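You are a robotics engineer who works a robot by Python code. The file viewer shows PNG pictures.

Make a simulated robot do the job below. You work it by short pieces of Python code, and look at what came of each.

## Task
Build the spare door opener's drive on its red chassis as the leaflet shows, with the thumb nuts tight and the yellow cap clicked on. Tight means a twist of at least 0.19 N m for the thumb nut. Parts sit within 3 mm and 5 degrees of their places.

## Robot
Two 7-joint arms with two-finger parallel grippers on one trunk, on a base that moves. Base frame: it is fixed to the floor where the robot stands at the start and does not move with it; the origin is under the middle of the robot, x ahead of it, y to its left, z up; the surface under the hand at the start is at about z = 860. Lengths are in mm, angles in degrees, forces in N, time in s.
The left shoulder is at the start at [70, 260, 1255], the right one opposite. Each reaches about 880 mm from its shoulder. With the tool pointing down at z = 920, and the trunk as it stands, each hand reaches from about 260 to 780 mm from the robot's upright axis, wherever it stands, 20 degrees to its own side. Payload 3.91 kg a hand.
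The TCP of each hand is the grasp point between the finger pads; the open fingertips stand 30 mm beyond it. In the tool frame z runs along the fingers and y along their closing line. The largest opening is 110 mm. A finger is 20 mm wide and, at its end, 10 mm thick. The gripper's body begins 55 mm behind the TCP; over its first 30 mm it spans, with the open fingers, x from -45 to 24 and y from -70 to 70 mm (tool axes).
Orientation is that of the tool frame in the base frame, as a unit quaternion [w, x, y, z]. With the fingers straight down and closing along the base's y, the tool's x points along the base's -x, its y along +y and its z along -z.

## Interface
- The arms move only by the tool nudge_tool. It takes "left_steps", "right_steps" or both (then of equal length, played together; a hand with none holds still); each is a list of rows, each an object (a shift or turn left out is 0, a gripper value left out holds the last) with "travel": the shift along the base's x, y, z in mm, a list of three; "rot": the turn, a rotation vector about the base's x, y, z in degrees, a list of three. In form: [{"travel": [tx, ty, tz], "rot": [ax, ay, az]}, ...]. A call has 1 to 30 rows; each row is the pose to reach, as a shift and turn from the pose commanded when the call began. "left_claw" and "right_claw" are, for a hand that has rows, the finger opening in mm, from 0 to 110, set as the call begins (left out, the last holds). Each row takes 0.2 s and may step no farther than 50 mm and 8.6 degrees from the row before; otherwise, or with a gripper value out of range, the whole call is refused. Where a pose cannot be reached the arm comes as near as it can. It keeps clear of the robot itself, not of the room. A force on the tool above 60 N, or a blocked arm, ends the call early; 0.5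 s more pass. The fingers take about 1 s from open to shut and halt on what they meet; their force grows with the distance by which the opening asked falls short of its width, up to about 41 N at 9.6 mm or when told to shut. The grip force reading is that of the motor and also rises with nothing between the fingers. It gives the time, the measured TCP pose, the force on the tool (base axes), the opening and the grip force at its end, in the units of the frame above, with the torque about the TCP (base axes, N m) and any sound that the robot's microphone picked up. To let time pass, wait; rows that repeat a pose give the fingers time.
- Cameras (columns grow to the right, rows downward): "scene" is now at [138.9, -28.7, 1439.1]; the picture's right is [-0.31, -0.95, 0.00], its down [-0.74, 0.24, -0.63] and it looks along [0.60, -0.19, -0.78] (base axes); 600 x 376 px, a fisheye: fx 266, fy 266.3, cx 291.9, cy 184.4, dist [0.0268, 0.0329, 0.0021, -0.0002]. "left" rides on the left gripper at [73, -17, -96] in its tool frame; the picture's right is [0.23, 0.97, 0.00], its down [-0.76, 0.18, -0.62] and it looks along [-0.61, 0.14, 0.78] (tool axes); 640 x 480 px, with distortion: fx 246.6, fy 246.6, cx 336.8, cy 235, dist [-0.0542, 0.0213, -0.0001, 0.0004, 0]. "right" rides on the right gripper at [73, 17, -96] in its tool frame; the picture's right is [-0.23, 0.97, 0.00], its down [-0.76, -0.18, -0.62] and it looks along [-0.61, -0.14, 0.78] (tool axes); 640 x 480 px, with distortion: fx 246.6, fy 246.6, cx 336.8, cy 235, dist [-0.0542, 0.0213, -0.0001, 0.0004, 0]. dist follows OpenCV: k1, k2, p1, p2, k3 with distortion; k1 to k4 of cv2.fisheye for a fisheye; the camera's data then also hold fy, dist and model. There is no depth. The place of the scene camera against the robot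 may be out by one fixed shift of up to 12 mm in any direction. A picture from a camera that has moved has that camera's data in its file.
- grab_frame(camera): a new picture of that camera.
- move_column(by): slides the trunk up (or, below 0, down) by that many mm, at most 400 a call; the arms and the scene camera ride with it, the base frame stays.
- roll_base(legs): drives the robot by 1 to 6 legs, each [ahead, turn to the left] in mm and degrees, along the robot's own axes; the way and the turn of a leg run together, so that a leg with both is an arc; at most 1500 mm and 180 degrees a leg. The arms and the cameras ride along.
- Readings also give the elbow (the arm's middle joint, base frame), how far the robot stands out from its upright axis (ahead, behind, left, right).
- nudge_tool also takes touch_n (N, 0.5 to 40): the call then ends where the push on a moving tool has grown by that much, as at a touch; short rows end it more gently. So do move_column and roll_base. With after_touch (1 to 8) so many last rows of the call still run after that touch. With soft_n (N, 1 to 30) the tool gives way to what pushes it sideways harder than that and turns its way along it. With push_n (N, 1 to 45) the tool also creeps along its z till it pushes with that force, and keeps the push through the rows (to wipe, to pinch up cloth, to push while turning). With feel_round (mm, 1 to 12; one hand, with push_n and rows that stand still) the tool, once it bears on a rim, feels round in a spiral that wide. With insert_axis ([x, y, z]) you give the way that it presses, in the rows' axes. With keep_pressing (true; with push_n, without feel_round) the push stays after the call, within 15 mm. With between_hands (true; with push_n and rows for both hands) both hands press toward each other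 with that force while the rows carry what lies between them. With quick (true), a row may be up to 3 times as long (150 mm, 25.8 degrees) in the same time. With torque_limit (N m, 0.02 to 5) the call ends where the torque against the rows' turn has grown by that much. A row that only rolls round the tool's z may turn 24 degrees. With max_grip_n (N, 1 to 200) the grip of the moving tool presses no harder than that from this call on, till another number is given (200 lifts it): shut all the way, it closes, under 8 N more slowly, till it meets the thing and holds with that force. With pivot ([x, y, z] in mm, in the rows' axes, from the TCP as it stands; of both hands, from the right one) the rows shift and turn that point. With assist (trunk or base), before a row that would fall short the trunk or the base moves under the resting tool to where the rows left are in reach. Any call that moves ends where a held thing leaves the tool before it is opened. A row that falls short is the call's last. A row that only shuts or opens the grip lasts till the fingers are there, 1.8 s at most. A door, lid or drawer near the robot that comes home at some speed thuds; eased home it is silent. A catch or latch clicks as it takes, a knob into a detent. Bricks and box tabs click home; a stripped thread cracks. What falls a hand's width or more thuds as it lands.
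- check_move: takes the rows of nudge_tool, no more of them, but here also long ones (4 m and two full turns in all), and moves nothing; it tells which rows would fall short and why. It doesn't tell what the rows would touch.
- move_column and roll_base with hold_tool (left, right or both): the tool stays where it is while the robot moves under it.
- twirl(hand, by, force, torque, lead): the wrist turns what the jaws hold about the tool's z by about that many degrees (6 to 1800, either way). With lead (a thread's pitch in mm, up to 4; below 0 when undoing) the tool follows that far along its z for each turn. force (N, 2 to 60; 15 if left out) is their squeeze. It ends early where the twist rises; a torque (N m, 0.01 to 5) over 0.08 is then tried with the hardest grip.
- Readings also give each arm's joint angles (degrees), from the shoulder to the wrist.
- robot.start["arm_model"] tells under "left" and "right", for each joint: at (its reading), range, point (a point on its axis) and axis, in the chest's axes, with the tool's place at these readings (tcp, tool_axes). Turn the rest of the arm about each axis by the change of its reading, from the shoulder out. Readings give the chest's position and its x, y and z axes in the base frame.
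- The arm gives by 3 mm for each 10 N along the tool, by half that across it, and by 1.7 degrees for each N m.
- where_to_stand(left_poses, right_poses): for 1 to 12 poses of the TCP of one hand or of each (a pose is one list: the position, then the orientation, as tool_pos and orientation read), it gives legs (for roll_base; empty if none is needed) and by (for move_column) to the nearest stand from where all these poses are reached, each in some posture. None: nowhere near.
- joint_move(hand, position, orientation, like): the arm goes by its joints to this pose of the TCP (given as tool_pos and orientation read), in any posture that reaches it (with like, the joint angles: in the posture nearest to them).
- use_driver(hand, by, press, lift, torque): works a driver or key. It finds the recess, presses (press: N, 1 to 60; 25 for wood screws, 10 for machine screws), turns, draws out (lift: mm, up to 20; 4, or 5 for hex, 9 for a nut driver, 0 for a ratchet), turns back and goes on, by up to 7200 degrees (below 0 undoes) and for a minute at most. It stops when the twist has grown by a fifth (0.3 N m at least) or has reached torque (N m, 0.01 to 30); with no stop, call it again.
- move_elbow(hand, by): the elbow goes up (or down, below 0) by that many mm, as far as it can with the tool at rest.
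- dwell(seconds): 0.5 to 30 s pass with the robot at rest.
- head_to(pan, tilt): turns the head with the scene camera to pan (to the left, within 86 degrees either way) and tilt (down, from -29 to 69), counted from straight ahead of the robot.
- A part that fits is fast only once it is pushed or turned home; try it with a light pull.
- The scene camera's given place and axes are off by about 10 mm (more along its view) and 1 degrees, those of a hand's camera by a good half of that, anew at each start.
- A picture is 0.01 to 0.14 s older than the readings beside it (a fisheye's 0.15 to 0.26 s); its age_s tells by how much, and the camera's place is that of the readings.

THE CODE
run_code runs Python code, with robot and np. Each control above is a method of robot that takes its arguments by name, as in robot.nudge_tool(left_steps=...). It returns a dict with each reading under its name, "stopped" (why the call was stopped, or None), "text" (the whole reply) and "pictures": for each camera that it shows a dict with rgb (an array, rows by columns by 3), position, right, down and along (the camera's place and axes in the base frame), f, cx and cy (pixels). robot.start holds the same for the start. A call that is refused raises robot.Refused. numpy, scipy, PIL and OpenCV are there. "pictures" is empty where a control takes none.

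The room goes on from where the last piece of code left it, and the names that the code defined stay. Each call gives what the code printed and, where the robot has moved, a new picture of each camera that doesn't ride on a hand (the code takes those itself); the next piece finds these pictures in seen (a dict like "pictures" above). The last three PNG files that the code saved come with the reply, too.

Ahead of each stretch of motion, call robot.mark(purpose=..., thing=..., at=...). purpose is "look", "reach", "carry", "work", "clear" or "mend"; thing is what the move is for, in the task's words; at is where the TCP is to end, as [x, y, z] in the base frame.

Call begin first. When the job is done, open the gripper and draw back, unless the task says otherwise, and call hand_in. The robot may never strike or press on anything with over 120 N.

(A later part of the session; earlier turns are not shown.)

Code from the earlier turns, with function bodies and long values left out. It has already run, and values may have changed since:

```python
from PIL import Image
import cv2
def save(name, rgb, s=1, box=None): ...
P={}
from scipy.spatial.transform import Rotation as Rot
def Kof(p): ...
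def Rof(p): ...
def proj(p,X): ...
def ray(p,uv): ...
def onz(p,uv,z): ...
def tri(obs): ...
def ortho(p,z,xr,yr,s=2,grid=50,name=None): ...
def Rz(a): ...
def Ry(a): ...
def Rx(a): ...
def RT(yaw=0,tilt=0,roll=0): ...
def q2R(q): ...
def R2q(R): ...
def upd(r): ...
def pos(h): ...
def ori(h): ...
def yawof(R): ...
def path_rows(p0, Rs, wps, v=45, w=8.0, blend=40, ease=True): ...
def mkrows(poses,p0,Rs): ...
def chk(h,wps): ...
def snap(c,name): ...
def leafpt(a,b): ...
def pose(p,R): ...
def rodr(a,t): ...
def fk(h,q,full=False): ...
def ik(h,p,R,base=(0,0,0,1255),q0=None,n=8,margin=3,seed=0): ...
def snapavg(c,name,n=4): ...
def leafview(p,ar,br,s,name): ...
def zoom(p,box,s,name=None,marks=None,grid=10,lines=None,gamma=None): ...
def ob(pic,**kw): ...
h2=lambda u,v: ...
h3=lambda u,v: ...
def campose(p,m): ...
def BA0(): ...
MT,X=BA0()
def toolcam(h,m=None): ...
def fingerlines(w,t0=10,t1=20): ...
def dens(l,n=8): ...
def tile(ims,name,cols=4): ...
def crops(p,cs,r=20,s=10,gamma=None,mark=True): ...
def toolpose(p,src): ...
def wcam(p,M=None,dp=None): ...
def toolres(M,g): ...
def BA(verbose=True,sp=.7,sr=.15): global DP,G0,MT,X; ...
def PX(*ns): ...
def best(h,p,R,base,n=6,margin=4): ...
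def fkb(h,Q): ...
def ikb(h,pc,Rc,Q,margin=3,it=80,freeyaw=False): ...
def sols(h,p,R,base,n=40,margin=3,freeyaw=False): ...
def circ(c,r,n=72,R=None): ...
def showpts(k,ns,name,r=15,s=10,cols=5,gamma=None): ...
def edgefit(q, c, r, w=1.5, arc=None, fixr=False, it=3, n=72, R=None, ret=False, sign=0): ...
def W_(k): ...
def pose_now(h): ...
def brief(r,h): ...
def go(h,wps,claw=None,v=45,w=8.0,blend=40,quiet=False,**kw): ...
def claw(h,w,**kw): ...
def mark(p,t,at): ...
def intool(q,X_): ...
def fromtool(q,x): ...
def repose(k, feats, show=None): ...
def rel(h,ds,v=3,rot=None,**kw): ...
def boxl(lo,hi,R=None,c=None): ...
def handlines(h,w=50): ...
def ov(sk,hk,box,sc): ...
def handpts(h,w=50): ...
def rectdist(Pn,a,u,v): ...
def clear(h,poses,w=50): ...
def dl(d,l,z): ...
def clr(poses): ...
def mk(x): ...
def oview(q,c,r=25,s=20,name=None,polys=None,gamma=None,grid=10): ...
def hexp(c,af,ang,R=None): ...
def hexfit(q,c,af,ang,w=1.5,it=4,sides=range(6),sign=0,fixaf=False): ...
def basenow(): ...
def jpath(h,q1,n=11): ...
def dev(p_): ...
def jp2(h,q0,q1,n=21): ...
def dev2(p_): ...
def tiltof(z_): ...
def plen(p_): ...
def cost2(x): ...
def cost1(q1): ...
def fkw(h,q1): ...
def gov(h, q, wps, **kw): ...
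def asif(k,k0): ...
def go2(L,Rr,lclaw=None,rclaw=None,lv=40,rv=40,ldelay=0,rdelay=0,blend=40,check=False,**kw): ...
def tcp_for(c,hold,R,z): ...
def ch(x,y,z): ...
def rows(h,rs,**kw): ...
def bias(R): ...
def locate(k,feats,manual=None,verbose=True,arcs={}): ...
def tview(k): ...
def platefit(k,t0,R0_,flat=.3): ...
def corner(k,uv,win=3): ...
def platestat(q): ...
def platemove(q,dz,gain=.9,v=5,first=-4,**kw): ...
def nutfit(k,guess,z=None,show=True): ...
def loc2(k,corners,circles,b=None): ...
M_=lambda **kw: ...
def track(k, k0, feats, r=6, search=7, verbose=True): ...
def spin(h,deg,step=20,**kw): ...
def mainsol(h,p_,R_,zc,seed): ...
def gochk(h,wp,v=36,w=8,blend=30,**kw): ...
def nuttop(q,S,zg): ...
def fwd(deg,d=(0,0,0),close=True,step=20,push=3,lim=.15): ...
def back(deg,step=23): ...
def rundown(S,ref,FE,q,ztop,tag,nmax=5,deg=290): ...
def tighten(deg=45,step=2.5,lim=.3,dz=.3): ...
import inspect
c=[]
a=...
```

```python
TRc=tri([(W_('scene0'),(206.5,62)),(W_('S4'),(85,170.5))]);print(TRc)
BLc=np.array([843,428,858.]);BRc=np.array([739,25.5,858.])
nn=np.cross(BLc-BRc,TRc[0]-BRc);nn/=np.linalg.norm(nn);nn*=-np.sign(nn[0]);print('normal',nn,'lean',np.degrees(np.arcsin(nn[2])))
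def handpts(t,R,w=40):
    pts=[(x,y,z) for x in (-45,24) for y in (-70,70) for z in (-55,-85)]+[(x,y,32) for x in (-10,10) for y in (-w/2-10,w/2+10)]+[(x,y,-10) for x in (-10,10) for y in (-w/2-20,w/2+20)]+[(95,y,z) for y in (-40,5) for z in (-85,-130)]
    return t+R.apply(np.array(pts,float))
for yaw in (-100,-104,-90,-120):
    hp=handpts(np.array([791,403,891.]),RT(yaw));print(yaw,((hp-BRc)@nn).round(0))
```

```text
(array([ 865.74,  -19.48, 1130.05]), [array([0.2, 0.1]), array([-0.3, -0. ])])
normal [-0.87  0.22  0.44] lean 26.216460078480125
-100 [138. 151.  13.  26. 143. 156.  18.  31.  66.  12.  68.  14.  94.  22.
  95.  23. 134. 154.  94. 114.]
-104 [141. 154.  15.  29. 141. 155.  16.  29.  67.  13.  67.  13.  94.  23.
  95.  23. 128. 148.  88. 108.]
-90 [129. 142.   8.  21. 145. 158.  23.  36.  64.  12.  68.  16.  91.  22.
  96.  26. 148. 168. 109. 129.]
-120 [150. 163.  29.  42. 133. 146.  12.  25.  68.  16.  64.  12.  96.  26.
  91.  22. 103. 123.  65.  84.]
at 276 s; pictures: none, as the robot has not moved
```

```python
def flowrows(h,pts,dyaw,n,blend=40,level=True):
    p0,Rs=pose_now(h)
    dense=np.array([p0]+[p for p,_ in path_rows(p0,Rs,[(p,None) for p in pts],1.0,8,blend,ease=False)])
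    s=np.r_[0,np.cumsum(np.linalg.norm(np.diff(dense,axis=0),axis=1))]
    u=np.arange(1,n+1)/n;e=.35*u+.65*(u*u*(3-2*u))
    pos=np.stack([np.interp(e*s[-1],s,dense[:,k]) for k in range(3)],1)
    wt=np.ones(n);wt[0]=wt[-1]=.5;fr=np.cumsum(wt)/wt.sum();y0=yawof(Rs);fix=(RT(y0)*Rs.inv()).as_rotvec()*(1 if level else 0)
    ps=[(p,Rz(dyaw*f)*Rot.from_rotvec(fix*f)*Rs) for p,f in zip(pos,fr)]
    return mkrows(ps,p0,Rs),ps
t,R=pose_now('left')
rs,ps=flowrows('left',[t+[0,0,68],[700,180,1050],[778,385,1045],[787,404,955]],231,29,blend=30)
for p,R in ps: print(p.round(0),round(yawof(R)),round(((handpts(p,R)-BRc)@nn).min()))
print(robot.check_move(left_steps=rs)['text'])
```

```text
[ 590. -279.  993.] 15 78
[ 590. -279. 1008.] 23 81
[ 590. -279. 1027.] 32 86
[ 593. -267. 1045.] 40 93
[ 599. -244. 1049.] 48 95
[ 605. -218. 1049.] 56 98
[ 612. -189. 1049.] 65 101
[ 619. -158. 1049.] 73 106
[ 627. -126. 1049.] 81 106
[ 635.  -92. 1049.] 89 106
[ 643.  -57. 1049.] 98 107
[ 652.  -21. 1049.] 106 108
[ 661.   15. 1049.] 114 106
[ 669.   52. 1050.] 122 102
[ 678.   89. 1050.] 131 99
[ 687.  126. 1050.] 139 97
[ 696.  162. 1050.] 147 98
[ 707.  197. 1050.] 155 98
[ 719.  231. 1049.] 164 98
[ 732.  263. 1048.] 172 96
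[ 744.  294. 1047.] -180 94
[ 755.  324. 1046.] -172 94
[ 765.  351. 1046.] -163 96
[ 775.  376. 1040.] -155 90
[ 780.  390. 1021.] -147 78
[ 782.  394. 1000.] -139 66
[784. 398. 982.] -130 57
[786. 402. 967.] -122 49
[787. 404. 955.] -118 44
left hand would fall short: row 23 (row 23: joint 3, 7 at its end (1 is at the shoulder); short by 19.0 mm and 215.0 degrees; another posture of the arm reaches the last pose; with assist the robot looks for a place from which the rows are in reach)
at 276 s; pictures: scene
```

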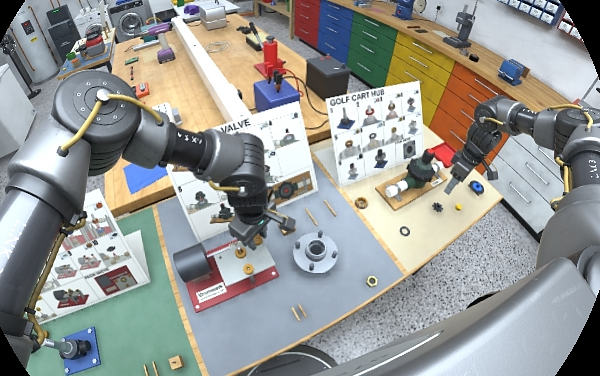

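```python
def flowrows(h,pts,dyaw,n,blend=40):
    p0,Rs=pose_now(h)
    dense=np.array([p0]+[p for p,_ in path_rows(p0,Rs,[(p,None) for p in pts],1.0,8,blend,ease=False)])
    s=np.r_[0,np.cumsum(np.linalg.norm(np.diff(dense,axis=0),axis=1))]
    u=np.arange(1,n+1)/n;e=.35*u+.65*(u*u*(3-2*u))
    pos=np.stack([np.interp(e*s[-1],s,dense[:,k]) for k in range(3)],1)
    wt=np.ones(n);wt[0]=wt[-1]=.5;fr=np.cumsum(wt)/wt.sum()
    return [{'travel':[float(x) for x in p-p0],'rot':[0,0,float(dyaw*f)]} for p,f in zip(pos,fr)]
rs=flowrows('left',[t+[0,0,68],[700,180,1050],[778,385,1045],[787,404,955]],231,29,blend=30)
rr=robot.check_move(left_steps=rs);print(rr['text'])
if 'every row is in reach' in rr:
    mark('reach','thumb nut',[791,403,892])
    r=rows('left',rs,left_claw=38)
    snapavg('left','L49');Image.fromarray(P['L49']['rgb']).resize((1280,960),Image.BICUBIC).save('a.png')
```

```text
every row is in reach
left t 281.8 pos [788.6 404.4 954.9] yaw -118.0 z [-0.003, -0.002] F [0.2, 0.4, 0.5] T [0.0, -0.01, -0.02] w 37.2 gf 0.0 J [88, 79, -124, 82, -53, 4, 2] stop None
at 282 s; pictures: scene, a.png
```

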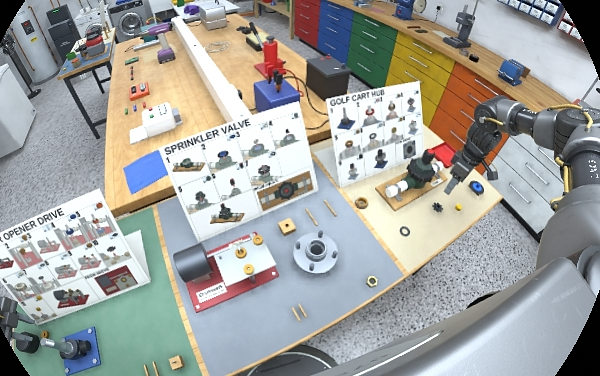

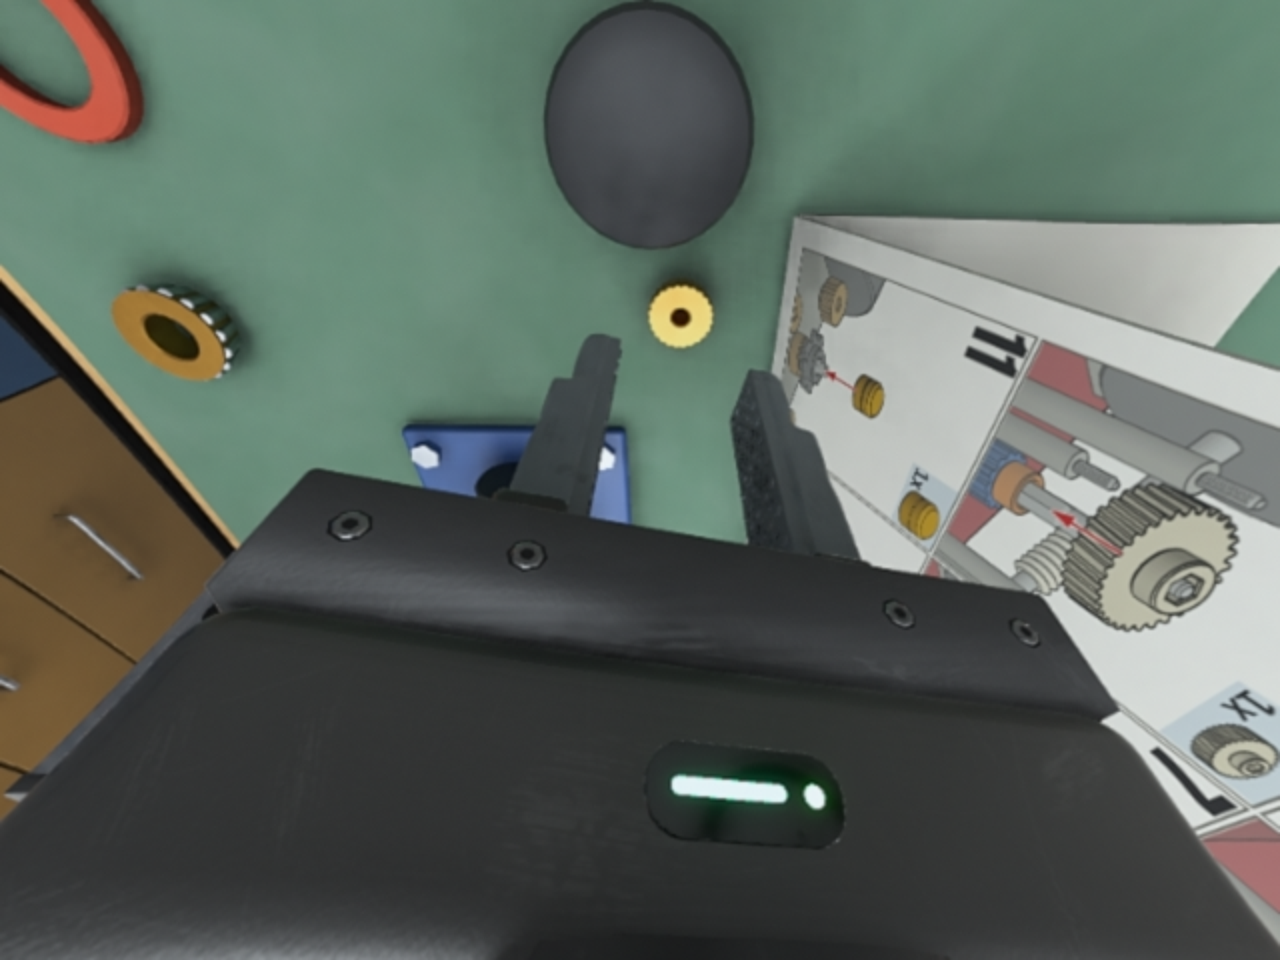

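```python
q=W_('L49');print(q['T'][0])
g=onz(q,(340.3,158.5),870.3);a=edgefit(q,g,3.7,w=1.2,sign=1);b=edgefit(q,g,12,w=1.5,sign=-1);print(a,b)
print('leaf corner',onz(q,(397,108.5),858),onz(q,(386,185),858))
g=onz(q,(325,62),913);print('black cap',edgefit(q,g,26,w=3))
print('bolts',onz(q,(213,228),868.7),X['g2'])
zoom(q,(300,120,380,195),10,'a.png',lines=[proj(q,circ(b[0],b[1]))])
```

```text
[788.6  404.37 954.92]
(array([788.58, 402.32, 870.3 ]), 3.82, 0.04) (array([788.65, 402.34, 870.3 ]), 12.34, 0.11)
leaf corner [837.5  424.62 858.  ] [821.54 363.64 858.  ]
code18:19: RuntimeWarning: invalid value encountered in divide
  j=g.argmax(1);gm=g.max(1);wg=np.maximum(g-.7*gm[:,None],0)*(np.abs(tt[None]-tt[j][:,None])<1);te=(wg*tt).sum(1)/wg.sum(1)
Traceback (most recent call last):
  File "code123", line 4, in <module>
    g=onz(q,(325,62),913);print('black cap',edgefit(q,g,26,w=3))
                                            ~~~~~~~^^^^^^^^^^^^
  File "code18", line 21, in edgefit
    s=least_squares(lambda x:wt*(np.linalg.norm(E-x[:2],axis=1)-(r if fixr else x[2])),[0,0,r],loss='cauchy',f_scale=.2)
ValueError: Residuals are not finite in the initial point.
at 282 s; pictures: none, as the robot has not moved
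```

```python
mark('reach','thumb nut',[788.6,402.3,892])
r=go('left',[([788.6,402.4,915],RT(-104)),([788.6,402.4,892.5],RT(-104))],v=12,blend=8,touch_n=4)
snapavg('left','L50');q=tview('L50');zoom(q,(280,130,400,250),7,'a.png')
print(edgefit(q,[0,0,22],3.8,w=2,sign=1),edgefit(q,[0,0,22],12.2,w=2,sign=-1,arc=[(90,270)]))
```

```text
left t 284.7 pos [788.  402.9 893.8] yaw -104.2 z [0.006, -0.0] F [0.2, 0.0, -0.4] T [-0.03, -0.01, -0.03] w 37.2 gf 0.1 J [75, 73, -123, 76, -42, 6, 17] stop None
(array([ 0.64,  1.06, 22.  ]), 3.9, 0.03) (array([ 0.69,  1.01, 22.  ]), 12.19, 0.09)
at 285 s; pictures: scene, a.png
```

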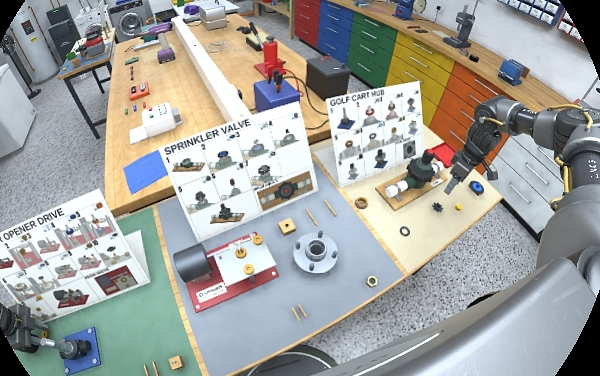

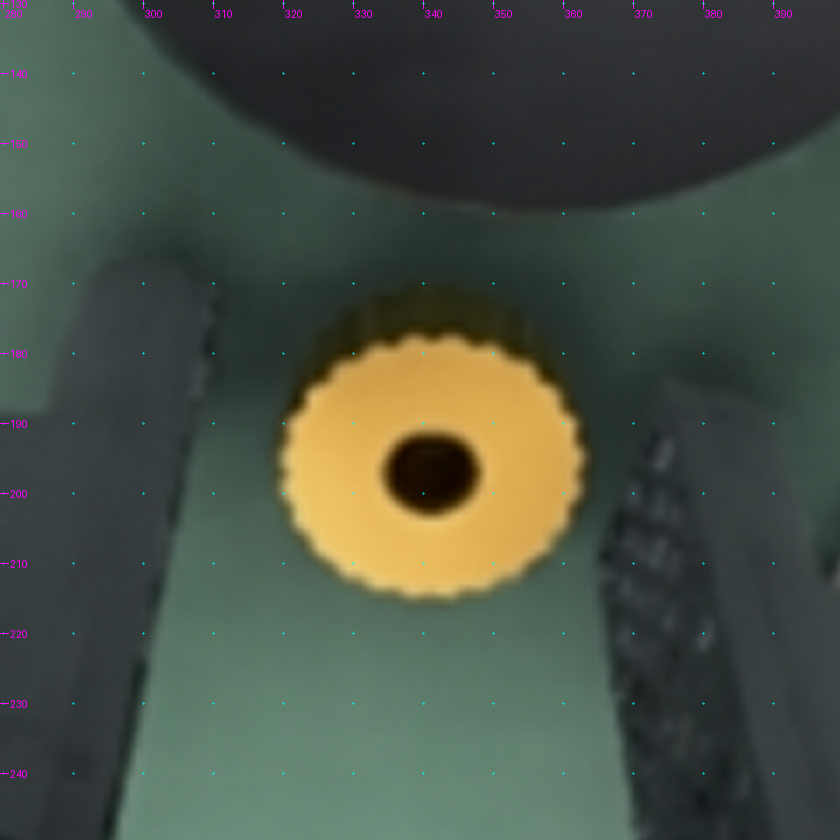

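```python
r=claw('left',0,max_grip_n=18)
assert 22<r['left_grip_width']<26
S=X['sL'].copy();t,R=pose_now('left')
rs=flowrows('left',[[785,400,1000],[765,340,1045],[S[0]+5,S[1]+30,1035],[S[0],S[1],1006]],54,22,blend=35)
rr=robot.check_move(left_steps=rs);print(rr['text'])
if 'every row is in reach' in rr:
    mark('carry','thumb nut',[S[0],S[1],988])
    r=rows('left',rs)
    snapavg('left','L51');Image.fromarray(P['L51']['rgb']).resize((1280,960),Image.BICUBIC).save('a.png')
```

```text
left t 285.9 pos [787.2 402.8 893.5] yaw -104.2 z [0.003, -0.0] F [0.6, 0.7, 1.2] T [-0.02, 0.02, -0.04] w 23.9 gf 15.8 J [75, 73, -123, 75, -42, 6, 17] stop None
    left_mean force : [0.21, 0.24, 0.01]
    right_mean force : [-0.17, 0.03, -0.16]
every row is in reach
left t 290.9 pos [ 620.2 -178.7 1006.4] yaw -50.0 z [0.003, 0.01] F [0.6, 0.2, 0.1] T [0.02, -0.01, 0.0] w 23.9 gf 15.1 J [88, 6, -111, 100, -70, -5, 158] stop None
at 291 s; pictures: scene, a.png
```

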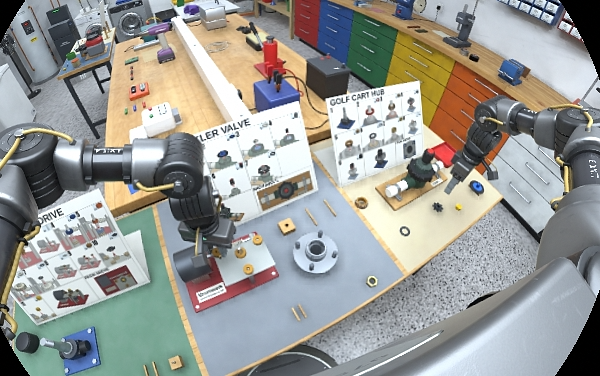

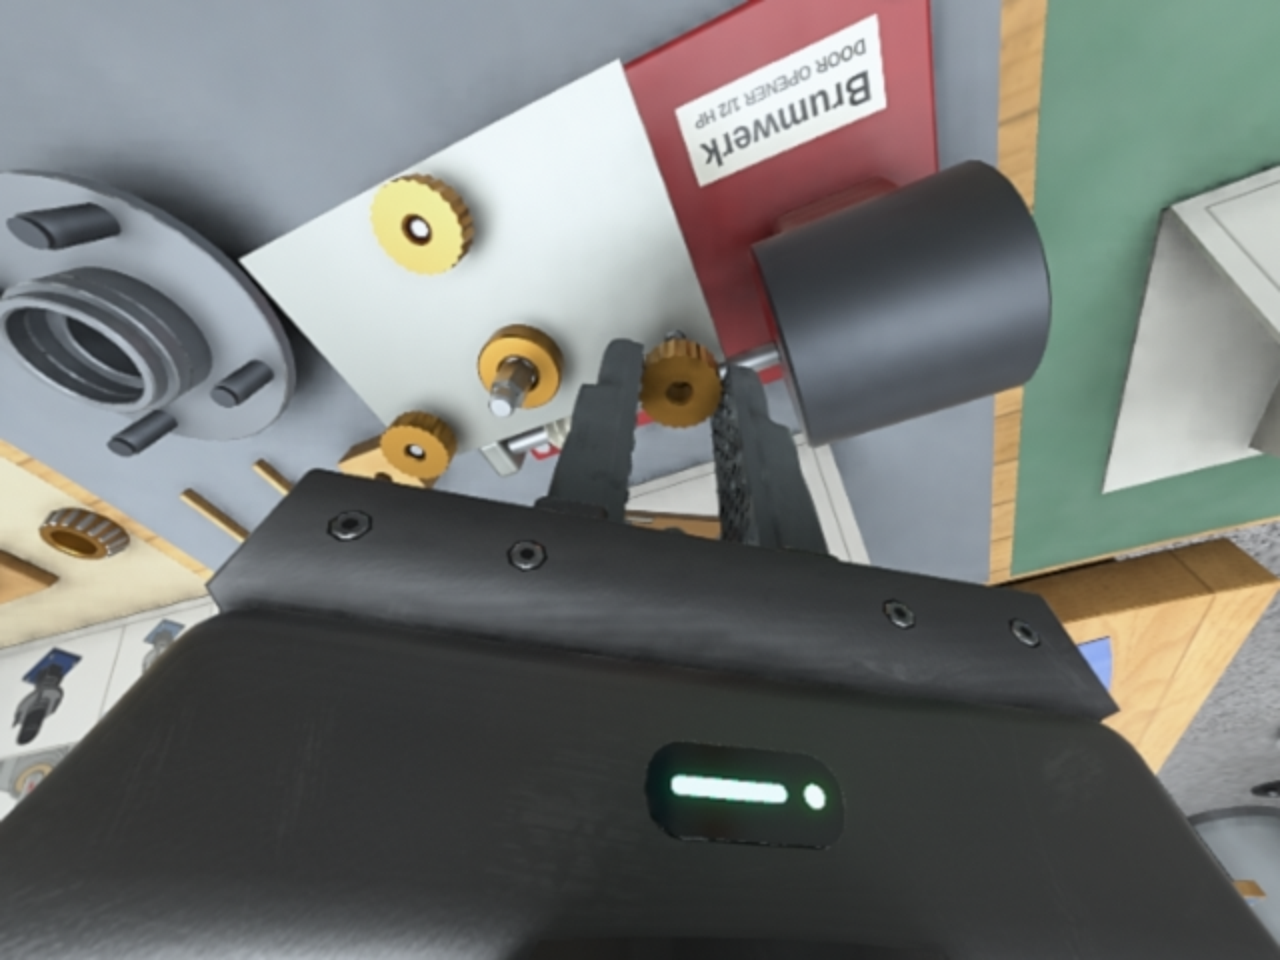

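```python
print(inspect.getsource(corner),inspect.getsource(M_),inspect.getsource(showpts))
k='L51';q=W_(k)
for n in ('c1','c3','sF','sR','lb1','lb2','tip','sL'): print(n,proj(q,X[n]).round(1))
c,im=nutfit(k,[0,.3,23]);im.save('c.png')
zoom(q,(110,20,380,250),4.5,'a.png')
```

```text
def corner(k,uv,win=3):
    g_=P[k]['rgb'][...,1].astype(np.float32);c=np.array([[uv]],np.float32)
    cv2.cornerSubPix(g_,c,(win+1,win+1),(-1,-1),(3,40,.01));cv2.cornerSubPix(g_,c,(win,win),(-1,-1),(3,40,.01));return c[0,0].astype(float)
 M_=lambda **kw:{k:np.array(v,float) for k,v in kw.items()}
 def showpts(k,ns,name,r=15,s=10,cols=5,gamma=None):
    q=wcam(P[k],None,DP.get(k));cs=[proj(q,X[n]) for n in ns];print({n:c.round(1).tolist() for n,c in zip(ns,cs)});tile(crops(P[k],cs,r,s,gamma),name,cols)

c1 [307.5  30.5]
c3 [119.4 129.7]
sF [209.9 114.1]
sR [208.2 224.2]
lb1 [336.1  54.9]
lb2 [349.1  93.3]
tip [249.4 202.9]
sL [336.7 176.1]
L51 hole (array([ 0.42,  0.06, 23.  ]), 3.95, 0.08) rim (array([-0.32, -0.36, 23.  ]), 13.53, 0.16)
at 291 s; pictures: c.png, a.png
```

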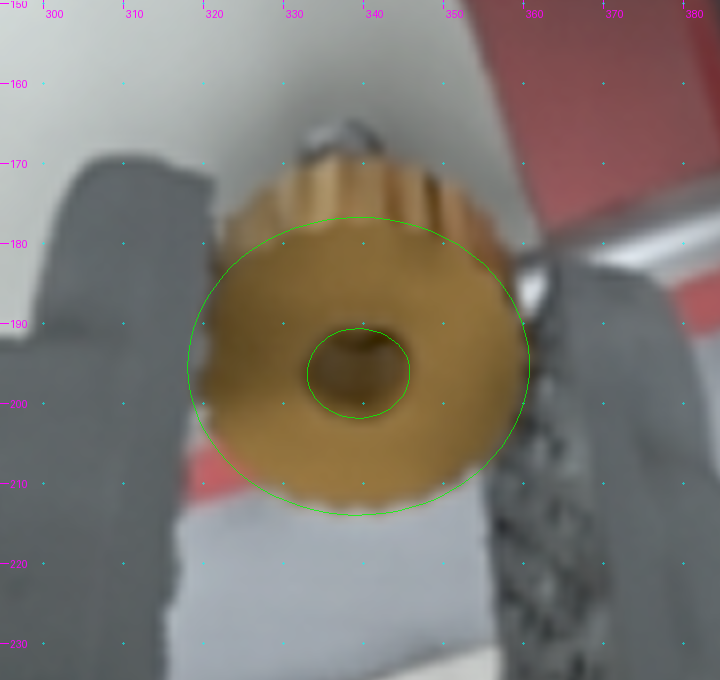

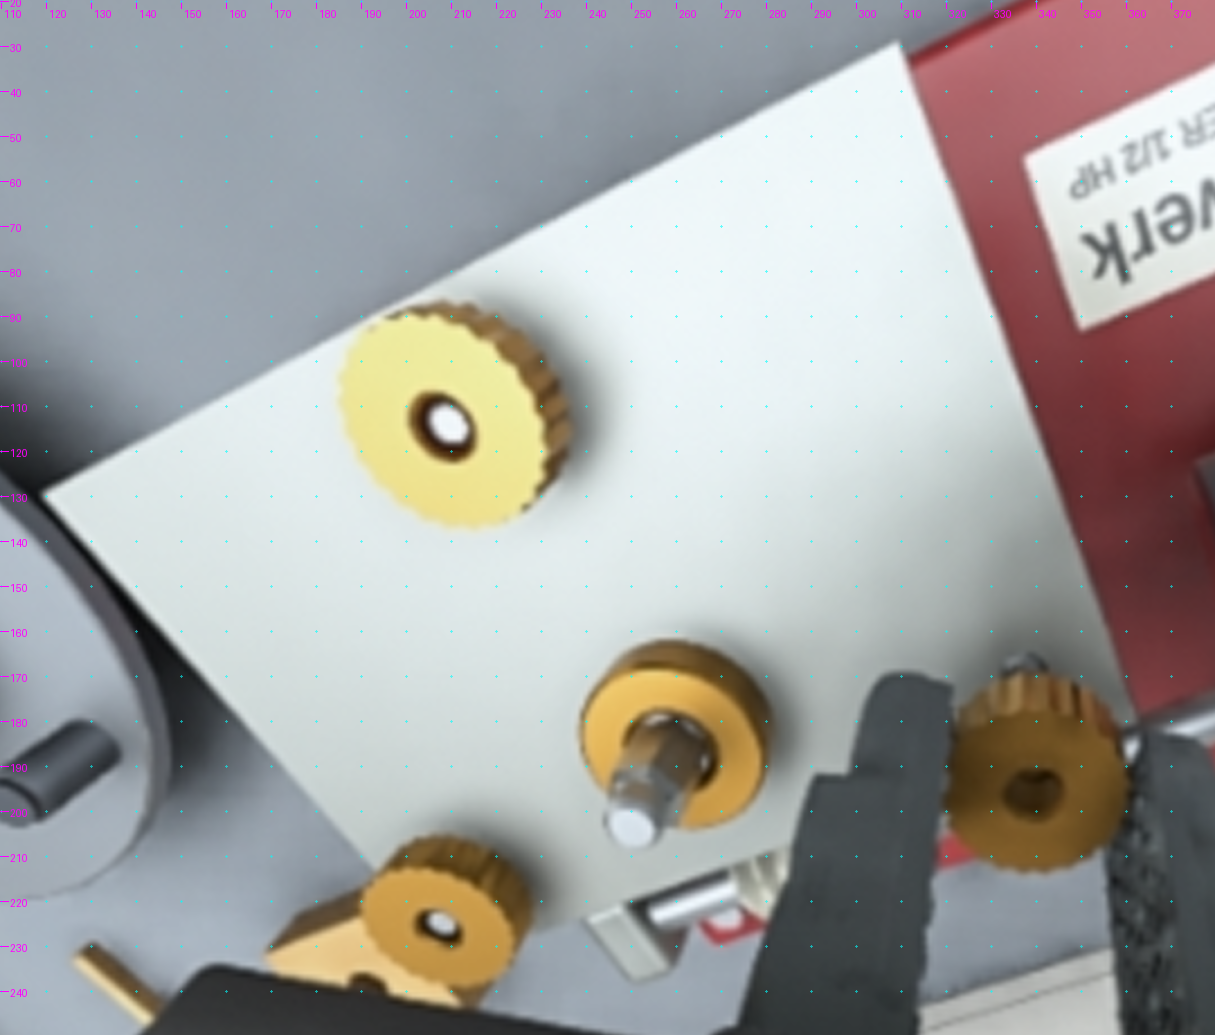

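```python
q=locate('L51',['sF','sR'],manual=M_(c1=corner('L51',(309.5,29)),c3=corner('L51',(119,129.5)),lb1=corner('L51',(337,54.5)),lb2=corner('L51',(350,93)),tip=(250,203.2)))
t,R=pose_now('left');Rn=RT(-50);HN=np.array([.4,.2,23.0])
print('nut',q['T'][0]+q['T'][1]@HN,'bottom',q['T'][0]+q['T'][1]@(HN+[0,0,12]),'want tcp',tcp_for(S,HN,Rn,995),'true',q['T'][0],q['T'][1][:,2])
print(proj(q,[S[0],S[1],948.6]))
zoom(q,(315,150,365,200),14,'c.png',lines=[proj(q,circ([S[0],S[1],948.6],4.0)),proj(q,circ([S[0],S[1],948.6],3.0))])
```

```text
L51 dp [-0.15 -0.78 -1.13  0.08 -0.02  0.07] true tcp [ 620.09 -179.46 1005.23] res {'c1': [-1.0, -0.1], 'c3': [-0.1, -0.2], 'lb1': [-0.1, -0.2], 'lb2': [0.1, 0.3], 'tip': [-0.2, 0.2], 'sF': [0.8, 0.0], 'sR': [0.4, -0.1]}
nut [ 620.08 -178.77  982.24] bottom [ 620.12 -178.63  970.24] want tcp [ 618.13 -178.83  995.  ] true [ 620.09 -179.46 1005.23] [ 0.    0.01 -1.  ]
[337.55 168.93]
at 291 s; pictures: c.png
```

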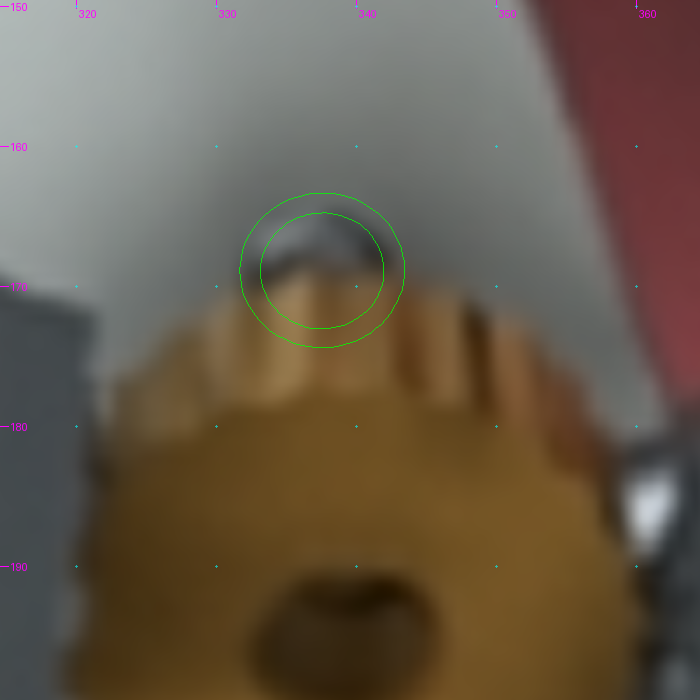

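```python
mark('carry','thumb nut',[S[0],S[1],989])
t,R=pose_now('left')
r=go('left',[(t+[-1.8,.5,-6],Rn),(t+[-1.8,.5,-17],Rn)],v=2.2,blend=2,touch_n=4)
snapavg('left','L52');FE=['c1','c3','lb1','lb2','sF','sR','tip'];q=track('L52','L51',FE)
c,im=nutfit('L52',HN);im.save('c.png');print('nut',q['T'][0]+q['T'][1]@c, nuttop(q,S,q['T'][0][2]-23))
```

```text
left t 293.3 pos [ 617.7 -179.4  990. ] yaw -50.1 z [0.006, -0.002] F [-0.7, -0.1, 0.2] T [-0.01, 0.03, 0.03] w 23.9 gf 14.8 J [87, 6, -112, 100, -69, -7, 158] stop stopped in row 9 (left hand): the force on the tool changed by as much as was asked; the commanded pose now lies on the row's line, as far along as the tool got
    stopped in row 9 (left hand) : the force on the tool changed by as much as was asked; the commanded pose now lies on the row's line, as far along as the tool got
L52 dp [-0.11  0.63 -0.09  0.02  0.09  0.02] true tcp [ 617.62 -178.8   989.93] res {'c1': [-0.1, 0.1], 'c3': [-0.6, 0.2], 'lb1': [0.1, 0.1], 'lb2': [0.1, -0.1], 'sF': [0.1, 0.0], 'sR': [0.0, -0.4], 'tip': [0.1, -0.1]}
L52 hole (array([ 0.99, -0.15, 23.  ]), 3.51, 0.12) rim (array([ 0.37, -2.41, 23.  ]), 13.38, 0.1)
nut [ 616.96 -178.16  966.93] (np.float64(965.1999999999907), np.float64(0.7453097266937618))
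at 293 s; pictures: scene, c.png
```

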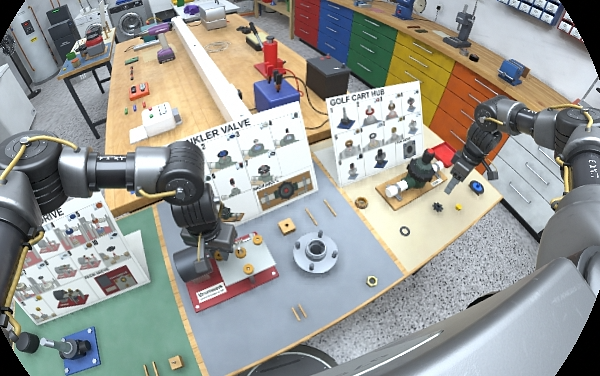

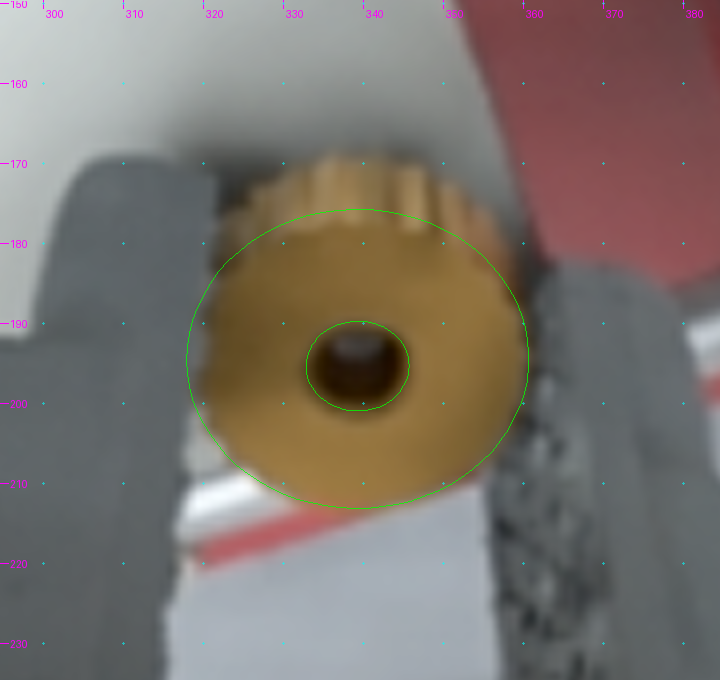

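```python
HN=np.array([.2,.2,22.6])
def rundown(S,ref,FE,q,ztop,tag,nmax=5,deg=290):
    for i in range(nmax):
        err=tcp_for(S,HN,Rn,0)[:2]-q['T'][0][:2];assert np.linalg.norm(err)<2.6
        dz=np.clip(ztop+HN[2]+.3-q['T'][0][2],-1,1.5)
        r=fwd(deg,np.r_[err*.7,dz],step=20 if ztop>962.6 else 14)
        if r['stopped'] or abs(r['left_wrist_torque'][2])>.1: return r,q,ztop
        r=back(deg)
        if r['stopped']: return r,q,ztop
        k='%s_%d'%(tag,i);snapavg('left',k);q=track(k,ref,FE,verbose=False);ztop=nuttop(q,S,ztop-1)[0];print('   nut top',round(ztop,1),'tcp',q['T'][0])
    return r,q,ztop
mark('work','thumb nut',[S[0],S[1],984])
r=fwd(320,d=(.4,.1,0),close=False,push=4)
if not r['stopped']:
    r=back(320)
    snapavg('left','L53');q=track('L53','L51',FE);print(nuttop(q,S,965.5))
    zoom(q,(280,130,400,250),7,'a.png')
```

```text
left t 297.1 pos [ 617.  -177.4  989.1] yaw -10.3 z [0.001, -0.005] F [-2.1, -1.6, 3.3] T [-0.02, 0.01, 0.03] w 23.4 gf 15.8 J [105, -8, -145, 104, -31, 3, -149] stop None
left t 301.7 pos [ 617.9 -179.1  986.8] yaw -50.1 z [0.002, -0.004] F [0.4, -0.4, 1.2] T [0.01, 0.0, 0.02] w 30.9 gf 0.1 J [83, 7, -108, 99, -73, -10, 156] stop None
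L53 dp [ 0.03  0.95 -0.68  0.06  0.04  0.07] true tcp [ 617.97 -178.12  986.1 ] res {'c1': [-0.0, 0.0], 'lb1': [-0.1, -0.1], 'lb2': [0.1, 0.0], 'sF': [-0.0, 0.1], 'tip': [0.0, -0.1]}
(np.float64(965.0999999999908), np.float64(0.7049313649750217))
at 302 s; pictures: scene, a.png
```

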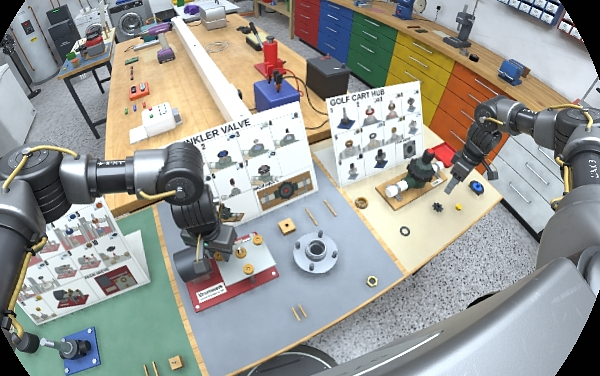

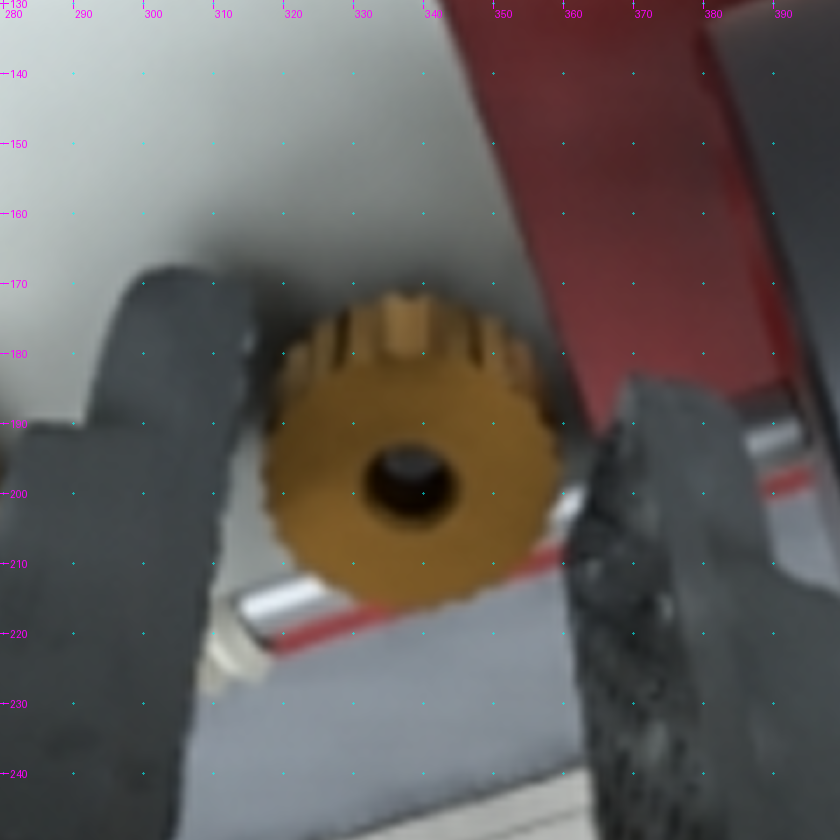

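```python
mark('work','thumb nut',[S[0],S[1],984])
r,q,zt=rundown(S,'L53',FE,q,965.3,'LL',nmax=4,deg=290)
snapavg('left','L54');Image.fromarray(P['L54']['rgb']).save('a.png');zoom(tview('L54'),(280,130,400,250),6,'c.png')
```

```text
left t 305.4 pos [ 617.5 -176.7  986.6] yaw 19.7 z [0.006, -0.0] F [-0.5, 1.2, 3.4] T [0.0, 0.03, 0.02] w 24.1 gf 13.7 J [101, -4, -137, 103, -41, 1, -123] stop None
left t 309.1 pos [ 617.2 -177.3  985.4] yaw -49.7 z [-0.0, -0.005] F [-0.5, -0.2, 0.9] T [0.04, -0.01, -0.01] w 31.3 gf 0.1 J [83, 7, -107, 99, -73, -10, 156] stop None
   nut top 963.4 tcp [ 617.97 -177.94  985.43]
left t 312.8 pos [ 617.8 -176.9  986.2] yaw 19.9 z [0.006, 0.002] F [0.5, 3.2, 3.6] T [0.04, -0.06, 0.02] w 24.1 gf 13.5 J [100, -4, -137, 102, -42, 1, -123] stop None
left t 317.4 pos [ 619.2 -179.3  984.6] yaw -49.9 z [0.002, -0.003] F [0.6, -0.1, 0.4] T [-0.04, 0.0, 0.02] w 30.4 gf 0.1 J [84, 7, -108, 98, -72, -9, 156] stop None
   nut top 964.3 tcp [ 619.7  -178.42  983.84]
left t 321.1 pos [ 617.5 -177.4  983. ] yaw 19.8 z [0.01, 0.002] F [1.7, 2.2, 3.5] T [-0.02, 0.0, -0.01] w 24.2 gf 15.1 J [101, -5, -139, 102, -40, 1, -122] stop None
left t 325.4 pos [ 618.  -178.7  982.1] yaw -49.8 z [0.005, -0.004] F [-0.3, -0.1, -0.2] T [0.01, 0.01, 0.02] w 31.0 gf 0.1 J [82, 7, -107, 98, -73, -10, 156] stop None
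   nut top 962.6 tcp [ 617.88 -178.65  981.91]
left t 329.6 pos [ 617.3 -178.2  982.8] yaw 20.0 z [0.002, 0.004] F [-0.4, 1.4, -0.3] T [-0.1, 0.04, -0.01] w 23.8 gf 13.4 J [100, -4, -137, 102, -41, 1, -123] stop stopped in row 16 (left hand): the torque grew by the amount asked; the commanded pose is now the measured one
    stopped in row 16 (left hand) : the torque grew by the amount asked; the commanded pose is now the measured one
at 330 s; pictures: scene, a.png, c.png
```

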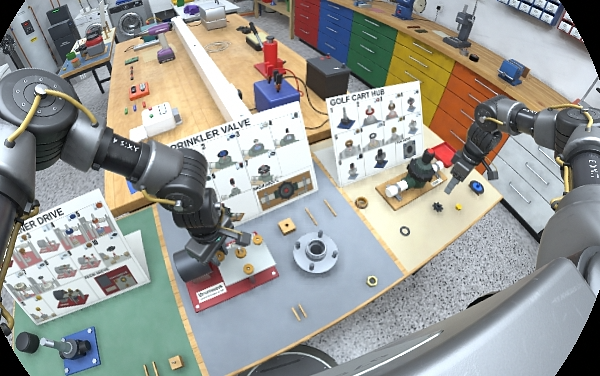

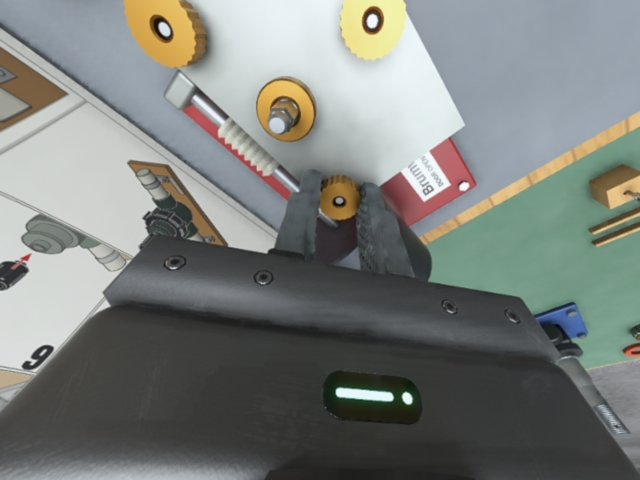

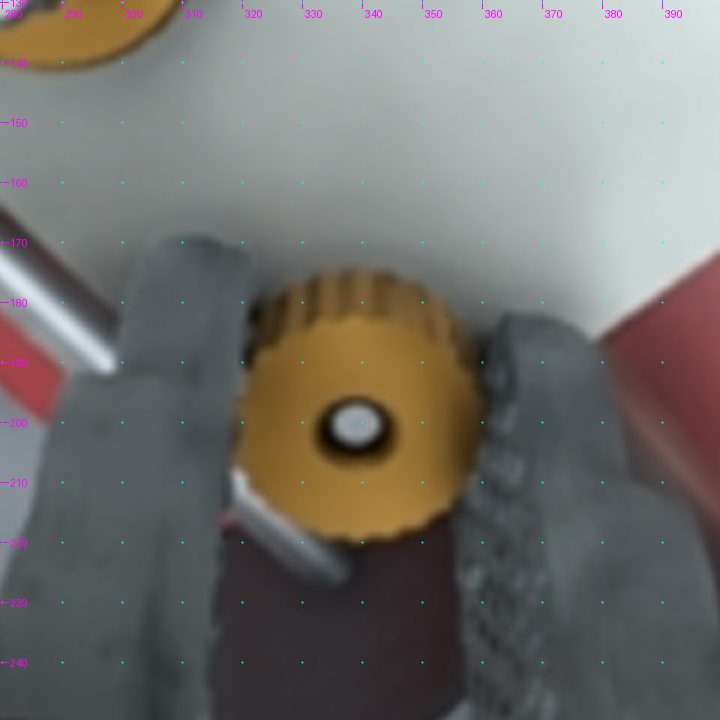

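```python
mark('work','thumb nut',[S[0],S[1],982.5])
r=tighten(deg=36,step=2,lim=.35,dz=0)
snapavg('left','L55')
def knurl(ks,name,H=None):
    out=[]
    for k in ks:
        q=tview(k);c=edgefit(q,HN if H is None else H,3.9,w=1.8,sign=1)[0];print(k,c)
        a=np.radians(np.arange(-80,80,.2));dv=np.c_[np.cos(a),np.sin(a),0*a]
        rr=np.arange(10,12.2,.05);zz=np.arange(0,11,.1)
        pts=np.concatenate([c+dv[None]*rr[:,None,None],c+dv[None]*12.2+np.array([0,0,1])*zz[:,None,None]])
        a2=a+np.pi;dv2=np.c_[np.cos(a2),np.sin(a2),0*a];rr2=np.arange(10.5,14,.05)
        pts=np.concatenate([pts,c+dv2[None]*rr2[:,None,None]])
        uv=proj(q,pts).astype(np.float32);out.append(cv2.remap(q['rgb'],uv[...,0],uv[...,1],cv2.INTER_CUBIC))
    im=np.concatenate(out).copy();im[:,::50]=(im[:,::50]*.6+np.array([0,100,100])).astype(np.uint8);Image.fromarray(im).save(name)
knurl(['L54','L55'],'c.png',[-1,0,20.7])
```

```text
left t 333.8 pos [ 616.4 -177.1  982.7] yaw 5.4 z [-0.003, 0.004] F [-0.8, 0.2, -0.6] T [0.2, 0.05, -0.12] w 23.2 gf 39.2 J [96, 1, -128, 101, -52, -1, -142] stop stopped in row 10 (left hand): the torque grew by the amount asked; the commanded pose is now the measured one
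    stopped in row 10 (left hand) : the torque grew by the amount asked; the commanded pose is now the measured one
L54 [-1.76  0.28 20.7 ]
L55 [-0.95  0.18 20.7 ]
at 334 s; pictures: scene, c.png
```

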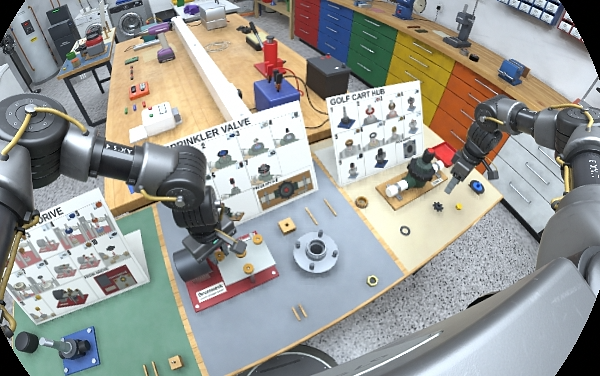

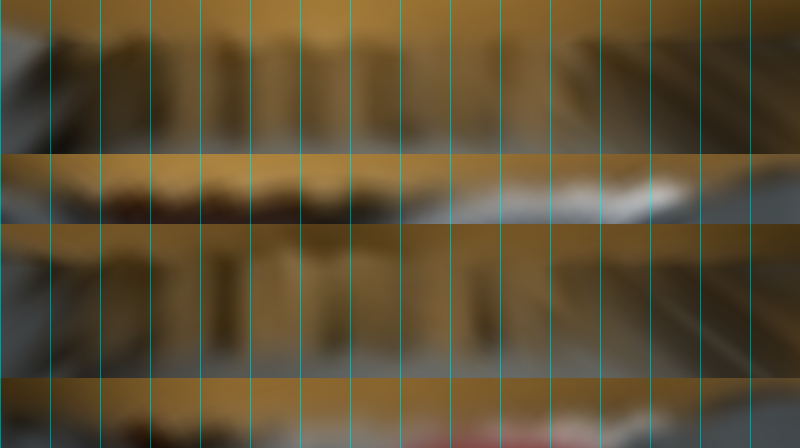

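```python
mark('work','thumb nut',[S[0],S[1],982.5])
r=rows('left',[{'rot':[0,0,a]} for a in (-1.5,-3,-4.5,-6,-7.5,-9,-10)],torque_limit=.65)
snapavg('left','L56');knurl(['L54','L55','L56'],'c.png',[-1,0,20.7]);Image.fromarray(P['L56']['rgb']).resize((1280,960),Image.BICUBIC).save('a.png')
```

```text
left t 336.6 pos [ 617.6 -178.4  981.7] yaw -3.7 z [0.0, 0.002] F [-1.1, -0.6, 0.3] T [-0.01, 0.01, 0.52] w 23.5 gf 39.4 J [96, 0, -129, 101, -51, -1, -150] stop None
L54 [-1.76  0.28 20.7 ]
L55 [-0.95  0.18 20.7 ]
L56 [-0.76  0.22 20.7 ]
at 337 s; pictures: scene, c.png, a.png
```

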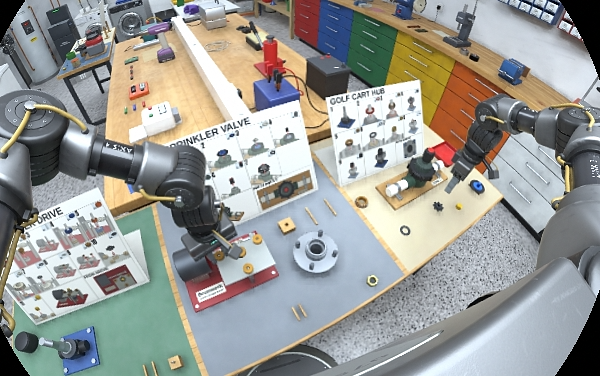

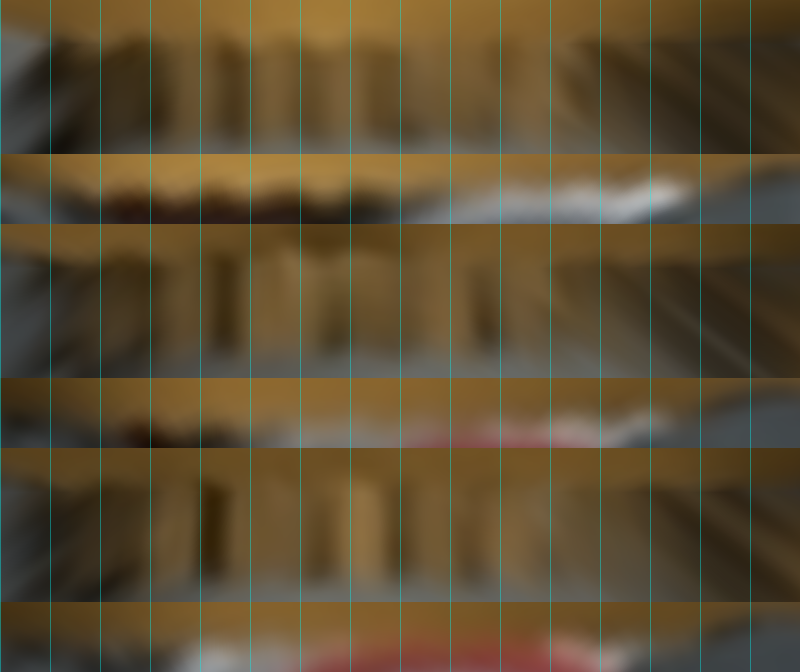

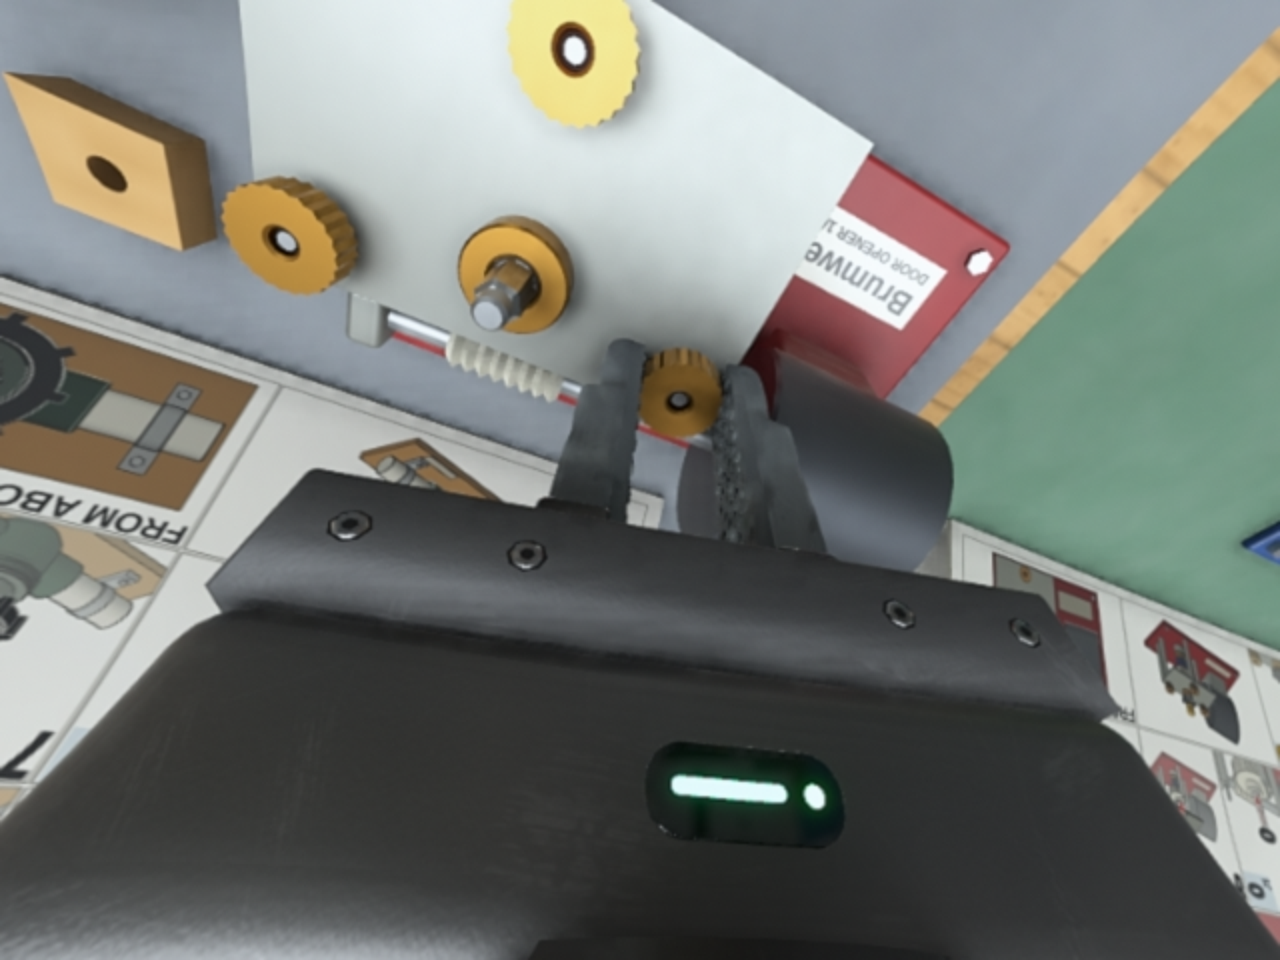

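```python
q=locate('L56',['sF','sR','bFL'],manual=M_(c1=corner('L56',(436,74.5))))
t,R=pose_now('left');off=t-q['T'][0];print(off)
S=X['sF'].copy()
rs=[{'travel':[0,0,0]}]+flowrows('left',[t+[0,0,42],[S[0]+4,S[1]+6,1022]+off,[S[0],S[1],998]+off],40,8,blend=14)
print([np.round(t+x['travel']).tolist() for x in rs])
rr=robot.check_move(left_steps=rs);print(rr['text'])
if 'every row is in reach' in rr:
    mark('reach','thumb nut',[S[0],S[1],983])
    r=rows('left',rs,left_claw=31)
    snapavg('left','L57');Image.fromarray(P['L57']['rgb']).resize((1280,960),Image.BICUBIC).save('a.png')
```

```text
L56 dp [ 0.03 -0.6  -0.09  0.19 -0.02  0.18] true tcp [ 617.6  -179.05  981.57] res {'c1': [-0.4, -1.1], 'sF': [0.2, 0.2], 'sR': [-0.1, -0.0], 'bFL': [0.5, 0.1]}
[-0.03  0.6   0.09]
[[618.0, -178.0, 982.0], [618.0, -178.0, 991.0], [618.0, -178.0, 1007.0], [610.0, -182.0, 1023.0], [590.0, -190.0, 1023.0], [570.0, -198.0, 1023.0], [552.0, -205.0, 1020.0], [547.0, -210.0, 1007.0], [545.0, -212.0, 998.0]]
every row is in reach
left t 339.2 pos [ 545.5 -211.5  998.7] yaw 35.5 z [0.001, 0.006] F [-0.8, 0.1, -0.1] T [-0.03, -0.03, 0.03] w 31.3 gf 0.1 J [94, -7, -120, 104, -60, -3, -101] stop None
at 339 s; pictures: scene, a.png
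```

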